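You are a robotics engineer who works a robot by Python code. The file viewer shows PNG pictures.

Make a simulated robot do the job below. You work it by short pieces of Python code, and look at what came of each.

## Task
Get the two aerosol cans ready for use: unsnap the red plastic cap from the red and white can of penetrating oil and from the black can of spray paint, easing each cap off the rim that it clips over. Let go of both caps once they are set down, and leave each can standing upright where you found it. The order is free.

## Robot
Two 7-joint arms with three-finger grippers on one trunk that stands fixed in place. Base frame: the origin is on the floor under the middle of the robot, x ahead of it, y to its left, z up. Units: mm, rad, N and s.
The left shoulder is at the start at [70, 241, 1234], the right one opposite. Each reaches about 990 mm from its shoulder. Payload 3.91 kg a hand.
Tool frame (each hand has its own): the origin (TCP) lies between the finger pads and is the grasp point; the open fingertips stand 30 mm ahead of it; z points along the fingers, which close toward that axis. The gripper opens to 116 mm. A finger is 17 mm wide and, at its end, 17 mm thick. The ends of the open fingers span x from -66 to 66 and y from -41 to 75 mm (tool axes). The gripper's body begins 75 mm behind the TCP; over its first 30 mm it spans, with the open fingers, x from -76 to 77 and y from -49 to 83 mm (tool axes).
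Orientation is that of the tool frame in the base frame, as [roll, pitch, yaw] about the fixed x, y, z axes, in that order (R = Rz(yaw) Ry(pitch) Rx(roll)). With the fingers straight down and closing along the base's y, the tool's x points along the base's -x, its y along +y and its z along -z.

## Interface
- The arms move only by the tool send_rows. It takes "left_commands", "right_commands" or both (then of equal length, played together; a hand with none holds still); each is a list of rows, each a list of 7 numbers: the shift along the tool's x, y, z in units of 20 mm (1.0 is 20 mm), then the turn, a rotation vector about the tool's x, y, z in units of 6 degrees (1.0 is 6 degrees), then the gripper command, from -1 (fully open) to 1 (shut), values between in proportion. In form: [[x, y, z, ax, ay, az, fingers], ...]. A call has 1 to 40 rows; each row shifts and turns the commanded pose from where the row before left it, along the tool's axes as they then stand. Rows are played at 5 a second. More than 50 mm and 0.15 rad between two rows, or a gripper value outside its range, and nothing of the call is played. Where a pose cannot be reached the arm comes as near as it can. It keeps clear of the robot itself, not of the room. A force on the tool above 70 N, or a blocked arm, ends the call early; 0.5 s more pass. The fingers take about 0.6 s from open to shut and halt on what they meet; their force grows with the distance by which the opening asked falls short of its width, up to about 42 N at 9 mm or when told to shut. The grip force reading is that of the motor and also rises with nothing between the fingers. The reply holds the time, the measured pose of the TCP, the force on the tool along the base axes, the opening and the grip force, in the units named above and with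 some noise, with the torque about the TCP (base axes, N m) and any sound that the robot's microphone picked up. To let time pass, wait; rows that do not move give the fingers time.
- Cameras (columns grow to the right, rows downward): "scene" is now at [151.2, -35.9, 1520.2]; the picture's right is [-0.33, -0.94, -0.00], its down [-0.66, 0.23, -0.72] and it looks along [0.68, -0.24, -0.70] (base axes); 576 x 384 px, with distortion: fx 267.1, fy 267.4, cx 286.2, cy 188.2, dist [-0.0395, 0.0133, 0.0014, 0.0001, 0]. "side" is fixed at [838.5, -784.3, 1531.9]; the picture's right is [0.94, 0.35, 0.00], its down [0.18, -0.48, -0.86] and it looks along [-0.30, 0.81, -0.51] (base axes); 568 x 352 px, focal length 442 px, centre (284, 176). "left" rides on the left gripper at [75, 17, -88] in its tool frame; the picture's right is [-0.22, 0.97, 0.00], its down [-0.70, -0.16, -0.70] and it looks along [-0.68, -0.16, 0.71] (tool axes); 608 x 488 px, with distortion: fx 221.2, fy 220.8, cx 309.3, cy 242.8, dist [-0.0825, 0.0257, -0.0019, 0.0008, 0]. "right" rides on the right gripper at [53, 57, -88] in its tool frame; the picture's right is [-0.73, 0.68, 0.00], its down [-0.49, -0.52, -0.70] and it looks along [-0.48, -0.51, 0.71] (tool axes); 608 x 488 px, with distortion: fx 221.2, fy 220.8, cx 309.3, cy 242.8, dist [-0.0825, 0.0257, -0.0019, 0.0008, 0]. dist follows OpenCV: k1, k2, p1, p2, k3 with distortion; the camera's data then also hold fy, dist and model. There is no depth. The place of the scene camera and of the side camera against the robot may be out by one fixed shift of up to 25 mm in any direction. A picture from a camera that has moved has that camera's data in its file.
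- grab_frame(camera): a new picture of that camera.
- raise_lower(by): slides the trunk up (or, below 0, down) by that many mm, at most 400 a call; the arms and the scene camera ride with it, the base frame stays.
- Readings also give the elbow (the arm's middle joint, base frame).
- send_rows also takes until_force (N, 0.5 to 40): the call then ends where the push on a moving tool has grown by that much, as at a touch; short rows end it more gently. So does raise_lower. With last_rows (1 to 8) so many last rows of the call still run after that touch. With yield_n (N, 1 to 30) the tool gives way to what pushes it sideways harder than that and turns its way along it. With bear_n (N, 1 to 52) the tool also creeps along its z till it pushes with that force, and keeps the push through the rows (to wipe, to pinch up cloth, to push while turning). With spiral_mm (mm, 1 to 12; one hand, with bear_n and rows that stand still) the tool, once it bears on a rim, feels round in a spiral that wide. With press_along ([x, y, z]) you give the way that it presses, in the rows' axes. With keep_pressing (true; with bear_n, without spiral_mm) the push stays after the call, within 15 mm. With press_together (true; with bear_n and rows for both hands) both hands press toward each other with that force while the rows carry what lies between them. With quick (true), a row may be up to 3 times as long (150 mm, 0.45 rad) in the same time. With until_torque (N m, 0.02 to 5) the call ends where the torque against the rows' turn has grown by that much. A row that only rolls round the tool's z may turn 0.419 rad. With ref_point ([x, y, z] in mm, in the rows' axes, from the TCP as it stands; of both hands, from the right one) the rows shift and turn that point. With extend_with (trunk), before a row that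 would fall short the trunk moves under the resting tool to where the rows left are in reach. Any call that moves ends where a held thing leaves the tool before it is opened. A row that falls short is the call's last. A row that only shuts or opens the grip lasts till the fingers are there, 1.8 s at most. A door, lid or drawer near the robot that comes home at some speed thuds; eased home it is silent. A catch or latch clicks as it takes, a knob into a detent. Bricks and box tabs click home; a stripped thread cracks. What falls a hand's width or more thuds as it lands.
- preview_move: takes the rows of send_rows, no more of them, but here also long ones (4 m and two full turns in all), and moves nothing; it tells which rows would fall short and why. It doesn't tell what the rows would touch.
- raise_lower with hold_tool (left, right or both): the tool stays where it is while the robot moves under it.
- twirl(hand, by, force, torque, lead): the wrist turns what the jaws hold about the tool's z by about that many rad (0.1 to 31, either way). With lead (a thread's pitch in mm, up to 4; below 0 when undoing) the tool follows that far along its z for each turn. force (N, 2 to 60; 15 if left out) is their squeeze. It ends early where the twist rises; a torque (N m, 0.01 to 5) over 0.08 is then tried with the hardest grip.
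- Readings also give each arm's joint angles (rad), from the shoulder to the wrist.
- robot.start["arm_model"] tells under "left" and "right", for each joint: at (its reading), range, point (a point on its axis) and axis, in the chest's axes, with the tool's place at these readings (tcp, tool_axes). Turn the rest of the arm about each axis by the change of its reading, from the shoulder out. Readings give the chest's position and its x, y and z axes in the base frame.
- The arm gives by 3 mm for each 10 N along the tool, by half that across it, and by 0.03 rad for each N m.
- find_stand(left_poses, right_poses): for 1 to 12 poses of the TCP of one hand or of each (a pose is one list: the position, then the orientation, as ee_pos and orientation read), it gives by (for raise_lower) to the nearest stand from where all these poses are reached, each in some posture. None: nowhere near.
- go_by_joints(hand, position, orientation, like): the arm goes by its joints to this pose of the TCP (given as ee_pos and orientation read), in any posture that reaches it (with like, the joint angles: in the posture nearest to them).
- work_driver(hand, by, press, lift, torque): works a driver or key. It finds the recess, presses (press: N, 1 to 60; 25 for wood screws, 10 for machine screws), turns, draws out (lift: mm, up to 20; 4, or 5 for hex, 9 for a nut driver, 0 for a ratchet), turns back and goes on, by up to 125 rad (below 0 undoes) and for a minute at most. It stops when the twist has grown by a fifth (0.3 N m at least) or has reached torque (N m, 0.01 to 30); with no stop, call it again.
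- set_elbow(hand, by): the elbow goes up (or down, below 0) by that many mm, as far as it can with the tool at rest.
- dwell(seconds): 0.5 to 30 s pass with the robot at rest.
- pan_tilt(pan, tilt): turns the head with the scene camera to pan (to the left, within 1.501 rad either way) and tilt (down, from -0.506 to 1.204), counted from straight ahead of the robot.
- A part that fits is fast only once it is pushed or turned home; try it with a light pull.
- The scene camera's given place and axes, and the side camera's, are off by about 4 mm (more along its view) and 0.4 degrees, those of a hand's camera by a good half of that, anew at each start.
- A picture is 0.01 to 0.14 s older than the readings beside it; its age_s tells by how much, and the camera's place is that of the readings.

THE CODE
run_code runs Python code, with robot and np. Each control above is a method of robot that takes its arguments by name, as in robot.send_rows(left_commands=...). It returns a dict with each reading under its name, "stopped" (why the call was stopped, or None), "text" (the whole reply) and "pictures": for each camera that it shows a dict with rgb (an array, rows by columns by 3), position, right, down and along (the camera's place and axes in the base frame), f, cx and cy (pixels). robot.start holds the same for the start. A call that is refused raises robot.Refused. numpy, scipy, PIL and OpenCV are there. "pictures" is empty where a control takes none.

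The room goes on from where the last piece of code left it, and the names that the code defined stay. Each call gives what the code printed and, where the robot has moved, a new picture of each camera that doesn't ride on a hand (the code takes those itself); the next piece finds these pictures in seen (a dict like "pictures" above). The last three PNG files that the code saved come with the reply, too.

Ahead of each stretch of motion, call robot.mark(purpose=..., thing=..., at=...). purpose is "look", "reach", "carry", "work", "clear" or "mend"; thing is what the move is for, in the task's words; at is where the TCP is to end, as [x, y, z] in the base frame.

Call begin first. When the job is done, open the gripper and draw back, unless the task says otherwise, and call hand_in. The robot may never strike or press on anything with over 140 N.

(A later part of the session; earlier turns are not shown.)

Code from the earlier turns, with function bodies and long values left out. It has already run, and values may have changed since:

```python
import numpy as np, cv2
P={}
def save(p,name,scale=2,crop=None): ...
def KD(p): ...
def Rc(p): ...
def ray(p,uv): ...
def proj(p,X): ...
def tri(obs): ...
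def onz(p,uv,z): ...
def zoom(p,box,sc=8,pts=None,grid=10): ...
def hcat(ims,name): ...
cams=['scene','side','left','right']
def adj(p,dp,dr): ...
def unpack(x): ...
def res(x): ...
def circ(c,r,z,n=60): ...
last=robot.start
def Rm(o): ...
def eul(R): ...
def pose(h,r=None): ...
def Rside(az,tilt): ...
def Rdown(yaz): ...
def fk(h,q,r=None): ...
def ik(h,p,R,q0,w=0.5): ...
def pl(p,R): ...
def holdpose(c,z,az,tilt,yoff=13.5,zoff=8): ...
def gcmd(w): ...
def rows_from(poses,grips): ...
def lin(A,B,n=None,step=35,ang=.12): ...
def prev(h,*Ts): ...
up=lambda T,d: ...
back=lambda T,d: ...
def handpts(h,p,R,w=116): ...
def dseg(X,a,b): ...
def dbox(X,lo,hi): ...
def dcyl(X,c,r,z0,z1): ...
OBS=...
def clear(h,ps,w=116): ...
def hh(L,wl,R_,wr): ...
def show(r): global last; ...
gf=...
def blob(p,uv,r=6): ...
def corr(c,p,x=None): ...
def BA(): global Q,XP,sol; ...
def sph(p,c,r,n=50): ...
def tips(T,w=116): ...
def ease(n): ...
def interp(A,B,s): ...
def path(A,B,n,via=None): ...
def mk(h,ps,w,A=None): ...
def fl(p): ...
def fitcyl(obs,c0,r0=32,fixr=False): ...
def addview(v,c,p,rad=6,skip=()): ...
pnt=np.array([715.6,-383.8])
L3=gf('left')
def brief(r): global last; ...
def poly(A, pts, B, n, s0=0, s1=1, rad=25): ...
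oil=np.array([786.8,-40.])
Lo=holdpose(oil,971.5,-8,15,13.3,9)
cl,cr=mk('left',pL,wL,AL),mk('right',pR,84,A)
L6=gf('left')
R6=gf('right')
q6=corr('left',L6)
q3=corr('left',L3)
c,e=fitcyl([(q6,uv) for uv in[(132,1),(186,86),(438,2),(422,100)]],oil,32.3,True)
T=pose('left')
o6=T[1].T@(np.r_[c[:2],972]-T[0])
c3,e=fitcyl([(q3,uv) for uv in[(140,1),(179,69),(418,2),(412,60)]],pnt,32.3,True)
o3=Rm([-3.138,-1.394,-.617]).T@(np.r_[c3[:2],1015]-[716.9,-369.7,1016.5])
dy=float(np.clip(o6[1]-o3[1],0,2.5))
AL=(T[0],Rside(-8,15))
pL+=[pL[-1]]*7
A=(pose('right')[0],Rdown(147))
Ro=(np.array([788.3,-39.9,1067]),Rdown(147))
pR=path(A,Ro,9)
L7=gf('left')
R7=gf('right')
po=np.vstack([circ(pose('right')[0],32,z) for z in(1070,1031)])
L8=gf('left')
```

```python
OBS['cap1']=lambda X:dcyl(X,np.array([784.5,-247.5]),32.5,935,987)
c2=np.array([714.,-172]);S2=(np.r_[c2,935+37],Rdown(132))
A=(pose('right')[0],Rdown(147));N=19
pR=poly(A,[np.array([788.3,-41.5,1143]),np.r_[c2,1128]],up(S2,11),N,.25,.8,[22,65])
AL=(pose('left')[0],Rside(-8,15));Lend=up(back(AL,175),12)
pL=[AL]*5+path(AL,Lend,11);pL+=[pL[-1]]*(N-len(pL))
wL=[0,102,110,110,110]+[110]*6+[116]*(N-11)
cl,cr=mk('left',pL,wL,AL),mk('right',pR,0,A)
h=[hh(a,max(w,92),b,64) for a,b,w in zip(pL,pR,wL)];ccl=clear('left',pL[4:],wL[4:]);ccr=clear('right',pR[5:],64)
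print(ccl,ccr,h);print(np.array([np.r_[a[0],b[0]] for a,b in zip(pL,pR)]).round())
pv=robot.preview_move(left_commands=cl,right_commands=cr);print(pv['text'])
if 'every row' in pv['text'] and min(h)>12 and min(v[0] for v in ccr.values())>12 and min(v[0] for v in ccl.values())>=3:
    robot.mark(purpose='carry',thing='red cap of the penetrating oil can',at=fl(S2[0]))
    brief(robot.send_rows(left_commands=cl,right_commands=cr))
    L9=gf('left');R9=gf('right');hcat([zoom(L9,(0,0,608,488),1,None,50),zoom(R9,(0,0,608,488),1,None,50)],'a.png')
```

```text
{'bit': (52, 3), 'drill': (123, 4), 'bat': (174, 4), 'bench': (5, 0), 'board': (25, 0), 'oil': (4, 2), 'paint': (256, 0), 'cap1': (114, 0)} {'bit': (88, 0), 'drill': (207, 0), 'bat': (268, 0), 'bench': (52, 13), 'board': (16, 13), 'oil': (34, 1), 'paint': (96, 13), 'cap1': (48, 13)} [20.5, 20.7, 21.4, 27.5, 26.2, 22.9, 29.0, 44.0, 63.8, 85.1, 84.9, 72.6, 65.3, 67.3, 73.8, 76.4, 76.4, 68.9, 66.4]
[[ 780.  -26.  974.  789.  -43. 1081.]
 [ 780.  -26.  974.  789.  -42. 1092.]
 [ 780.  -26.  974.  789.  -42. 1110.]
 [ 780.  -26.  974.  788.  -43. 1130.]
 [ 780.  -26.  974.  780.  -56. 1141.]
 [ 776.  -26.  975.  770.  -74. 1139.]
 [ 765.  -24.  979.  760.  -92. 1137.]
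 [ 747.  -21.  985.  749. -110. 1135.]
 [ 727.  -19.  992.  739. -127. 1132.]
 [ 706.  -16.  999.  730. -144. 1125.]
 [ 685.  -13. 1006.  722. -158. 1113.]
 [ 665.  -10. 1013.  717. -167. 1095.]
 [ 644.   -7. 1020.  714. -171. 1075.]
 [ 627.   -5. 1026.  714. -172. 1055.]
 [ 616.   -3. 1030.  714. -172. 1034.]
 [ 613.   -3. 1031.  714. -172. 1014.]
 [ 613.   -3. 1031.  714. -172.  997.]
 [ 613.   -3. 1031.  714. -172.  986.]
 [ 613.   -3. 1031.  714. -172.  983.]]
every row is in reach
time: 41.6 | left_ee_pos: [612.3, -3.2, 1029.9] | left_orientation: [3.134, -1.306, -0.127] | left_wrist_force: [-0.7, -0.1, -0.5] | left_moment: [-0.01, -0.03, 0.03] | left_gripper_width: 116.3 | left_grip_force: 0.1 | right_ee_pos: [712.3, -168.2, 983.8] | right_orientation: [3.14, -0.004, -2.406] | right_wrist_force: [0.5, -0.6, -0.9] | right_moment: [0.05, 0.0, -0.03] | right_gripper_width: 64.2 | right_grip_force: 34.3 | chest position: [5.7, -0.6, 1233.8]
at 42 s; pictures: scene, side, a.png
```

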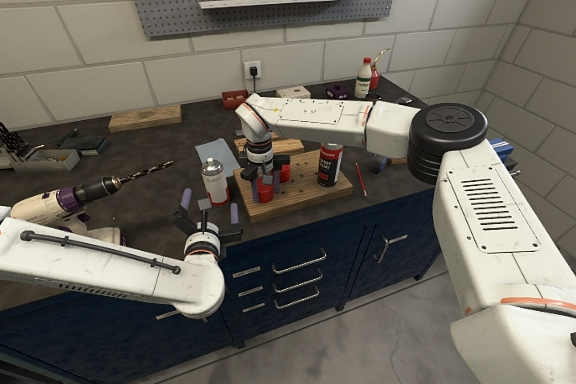

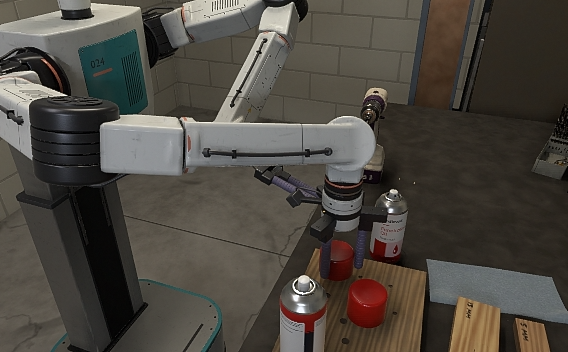

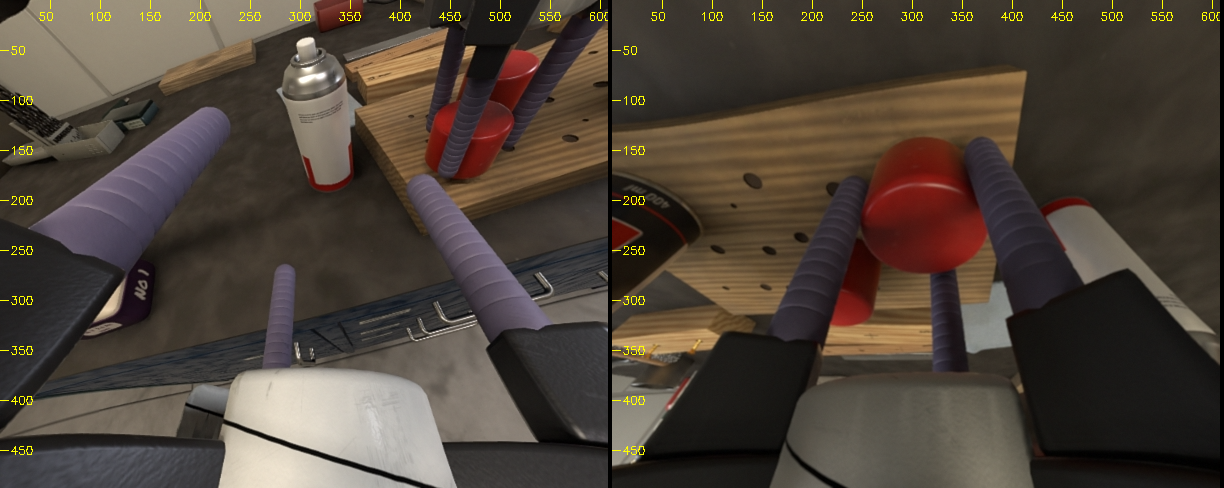

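```python
brief(robot.send_rows(right_commands=[[0,0,d/20,0,0,0,1] for d in(3,3,2,1.5,1.5,1.5,1.5,1.5,1.5)],until_force=3.5))
if last['stopped'] and last['right_ee_pos'][2]<975:
    A=(pose('right')[0],Rdown(132));E=(np.array([620.,-200,1210]),Rdown(132))
    pR=poly(A,[np.r_[A[0][:2],1140]],E,13,rad=[70]);wR=[90]*4+[100,110]+[116]*7
    print(clear('right',pR,wR),min(hh(pose('left'),116,b,w) for b,w in zip(pR,wR)))
    robot.mark(purpose='clear',thing='red cap of the penetrating oil can',at=fl(E[0]))
    brief(robot.send_rows(right_commands=[[0]*6+[gcmd(90)]]+mk('right',pR,wR,A)))
    Sc,Sd,Lf,Rf=[gf(c) for c in cams]
    hcat([zoom(P['scene'],(0,70,420,290),2,None,50),zoom(Sc,(0,70,420,290),2,None,50)],'a.png')
    hcat([zoom(P['side'],(260,80,480,352),3,None,50),zoom(Sd,(260,80,480,352),3,None,50)],'b.png')
    hcat([zoom(Rf,(0,0,608,488),2,None,50)],'c.png')
```

```text
time: 43.6 | left_ee_pos: [612.4, -3.1, 1029.8] | left_orientation: [3.134, -1.306, -0.127] | left_wrist_force: [-0.1, -0.1, -0.3] | left_moment: [0.0, 0.0, -0.01] | left_gripper_width: 116.3 | left_grip_force: 0.0 | right_ee_pos: [713.5, -171.6, 972.7] | right_orientation: [3.14, -0.004, -2.406] | right_wrist_force: [-0.2, -0.3, 0.5] | right_moment: [0.0, -0.06, -0.03] | right_gripper_width: 64.2 | right_grip_force: 33.8 | chest position: [5.7, -0.6, 1233.8] | stopped in row 7 (right hand): the force on the tool changed by as much as was asked; the commanded pose now lies on the row's line, as far along as the tool got
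{'bit': (143, 2), 'drill': (261, 2), 'bat': (326, 0), 'bench': (47, 0), 'board': (12, 0), 'oil': (69, 0), 'paint': (96, 0), 'cap1': (48, 1)} 61.8
time: 47.1 | left_ee_pos: [612.5, -3.3, 1029.8] | left_orientation: [3.134, -1.306, -0.129] | left_wrist_force: [1.0, -0.1, 0.8] | left_moment: [0.02, -0.02, -0.04] | left_gripper_width: 116.3 | left_grip_force: 0.0 | right_ee_pos: [619.1, -200.5, 1210.5] | right_orientation: [3.138, 0.004, -2.409] | right_wrist_force: [-0.6, 1.0, -0.6] | right_moment: [0.0, -0.02, 0.01] | right_gripper_width: 115.8 | right_grip_force: 0.0 | chest position: [5.3, -0.8, 1233.8]
at 47 s; pictures: scene, side, a.png, b.png, c.png
```

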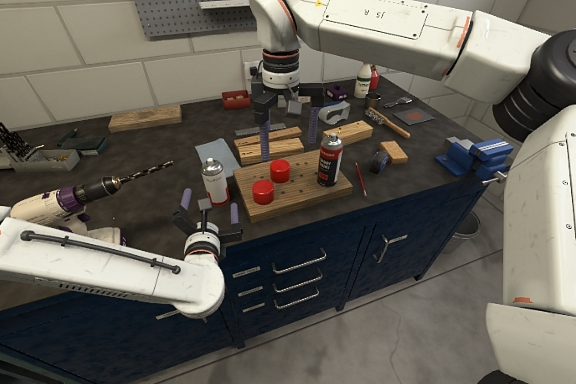

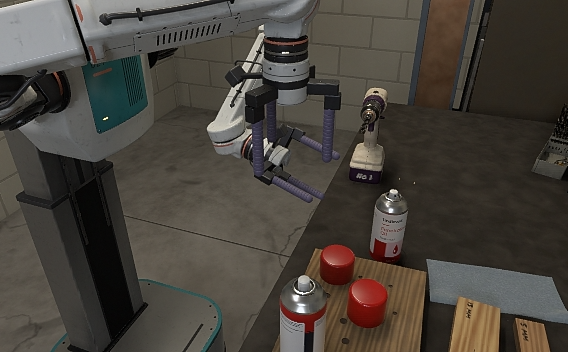

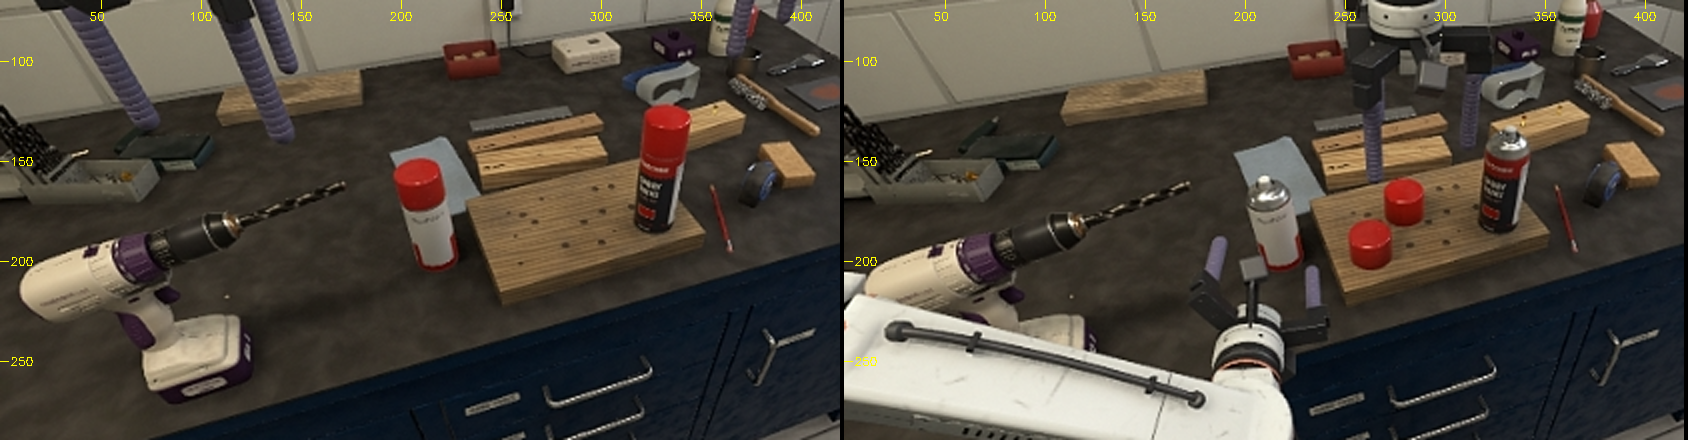

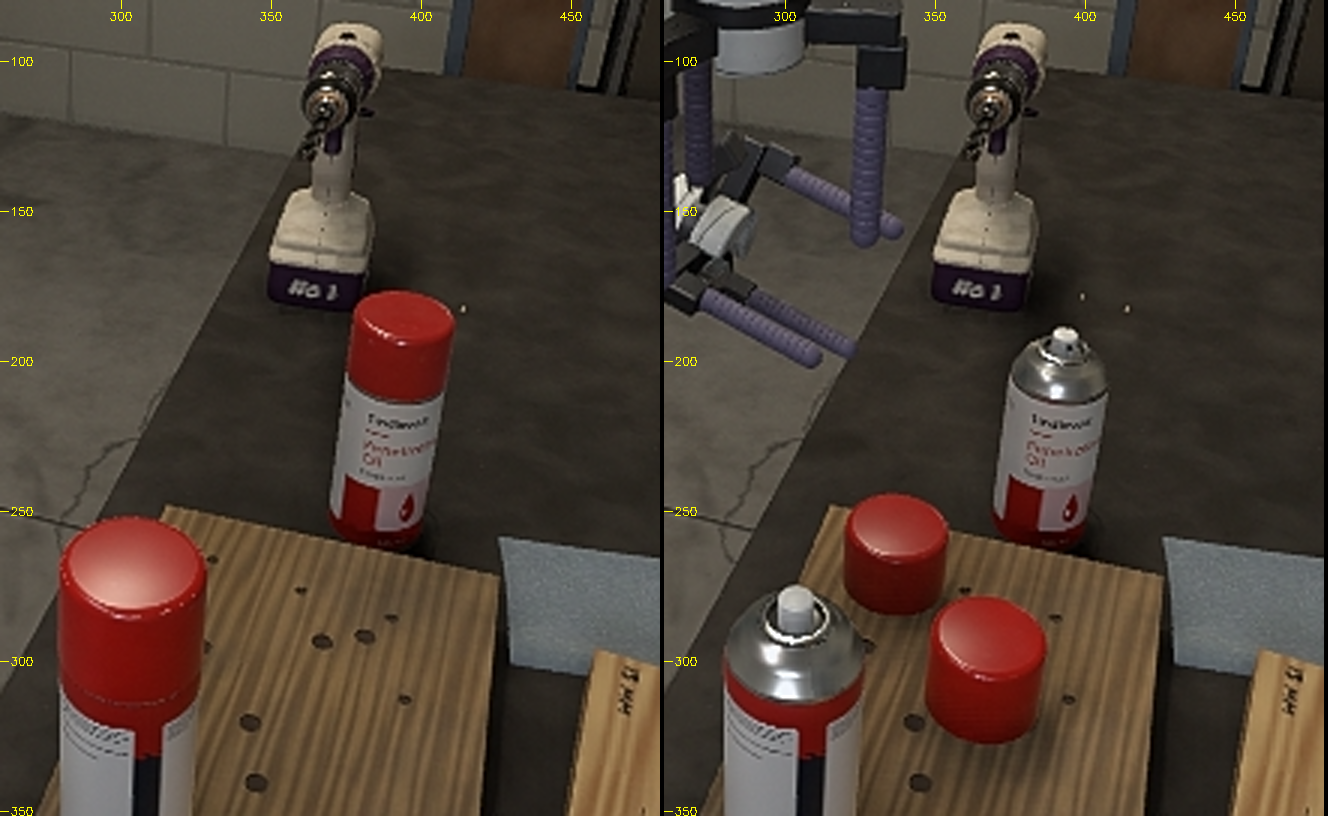

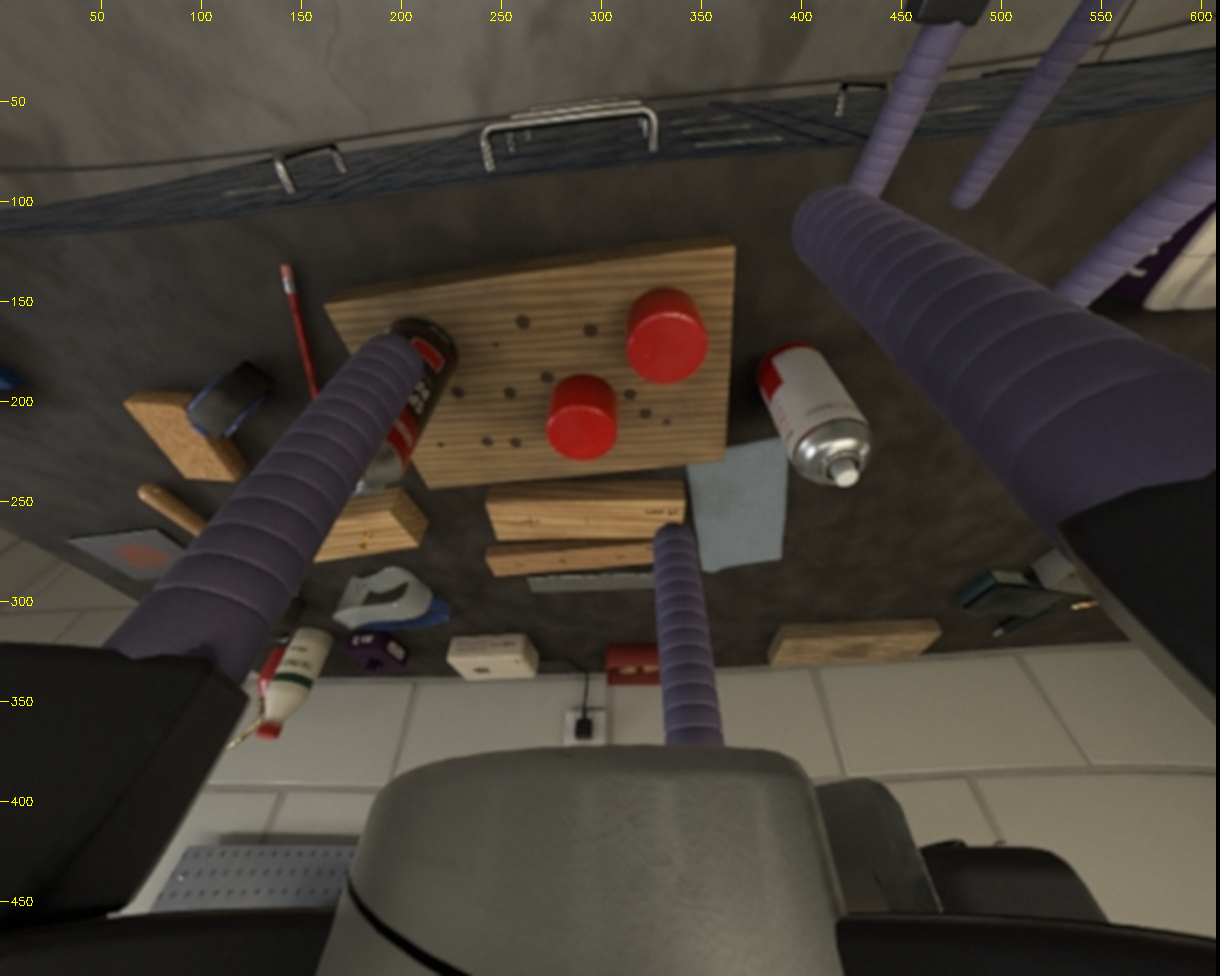

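Request:
hand_in()

```text
Handed in.
```

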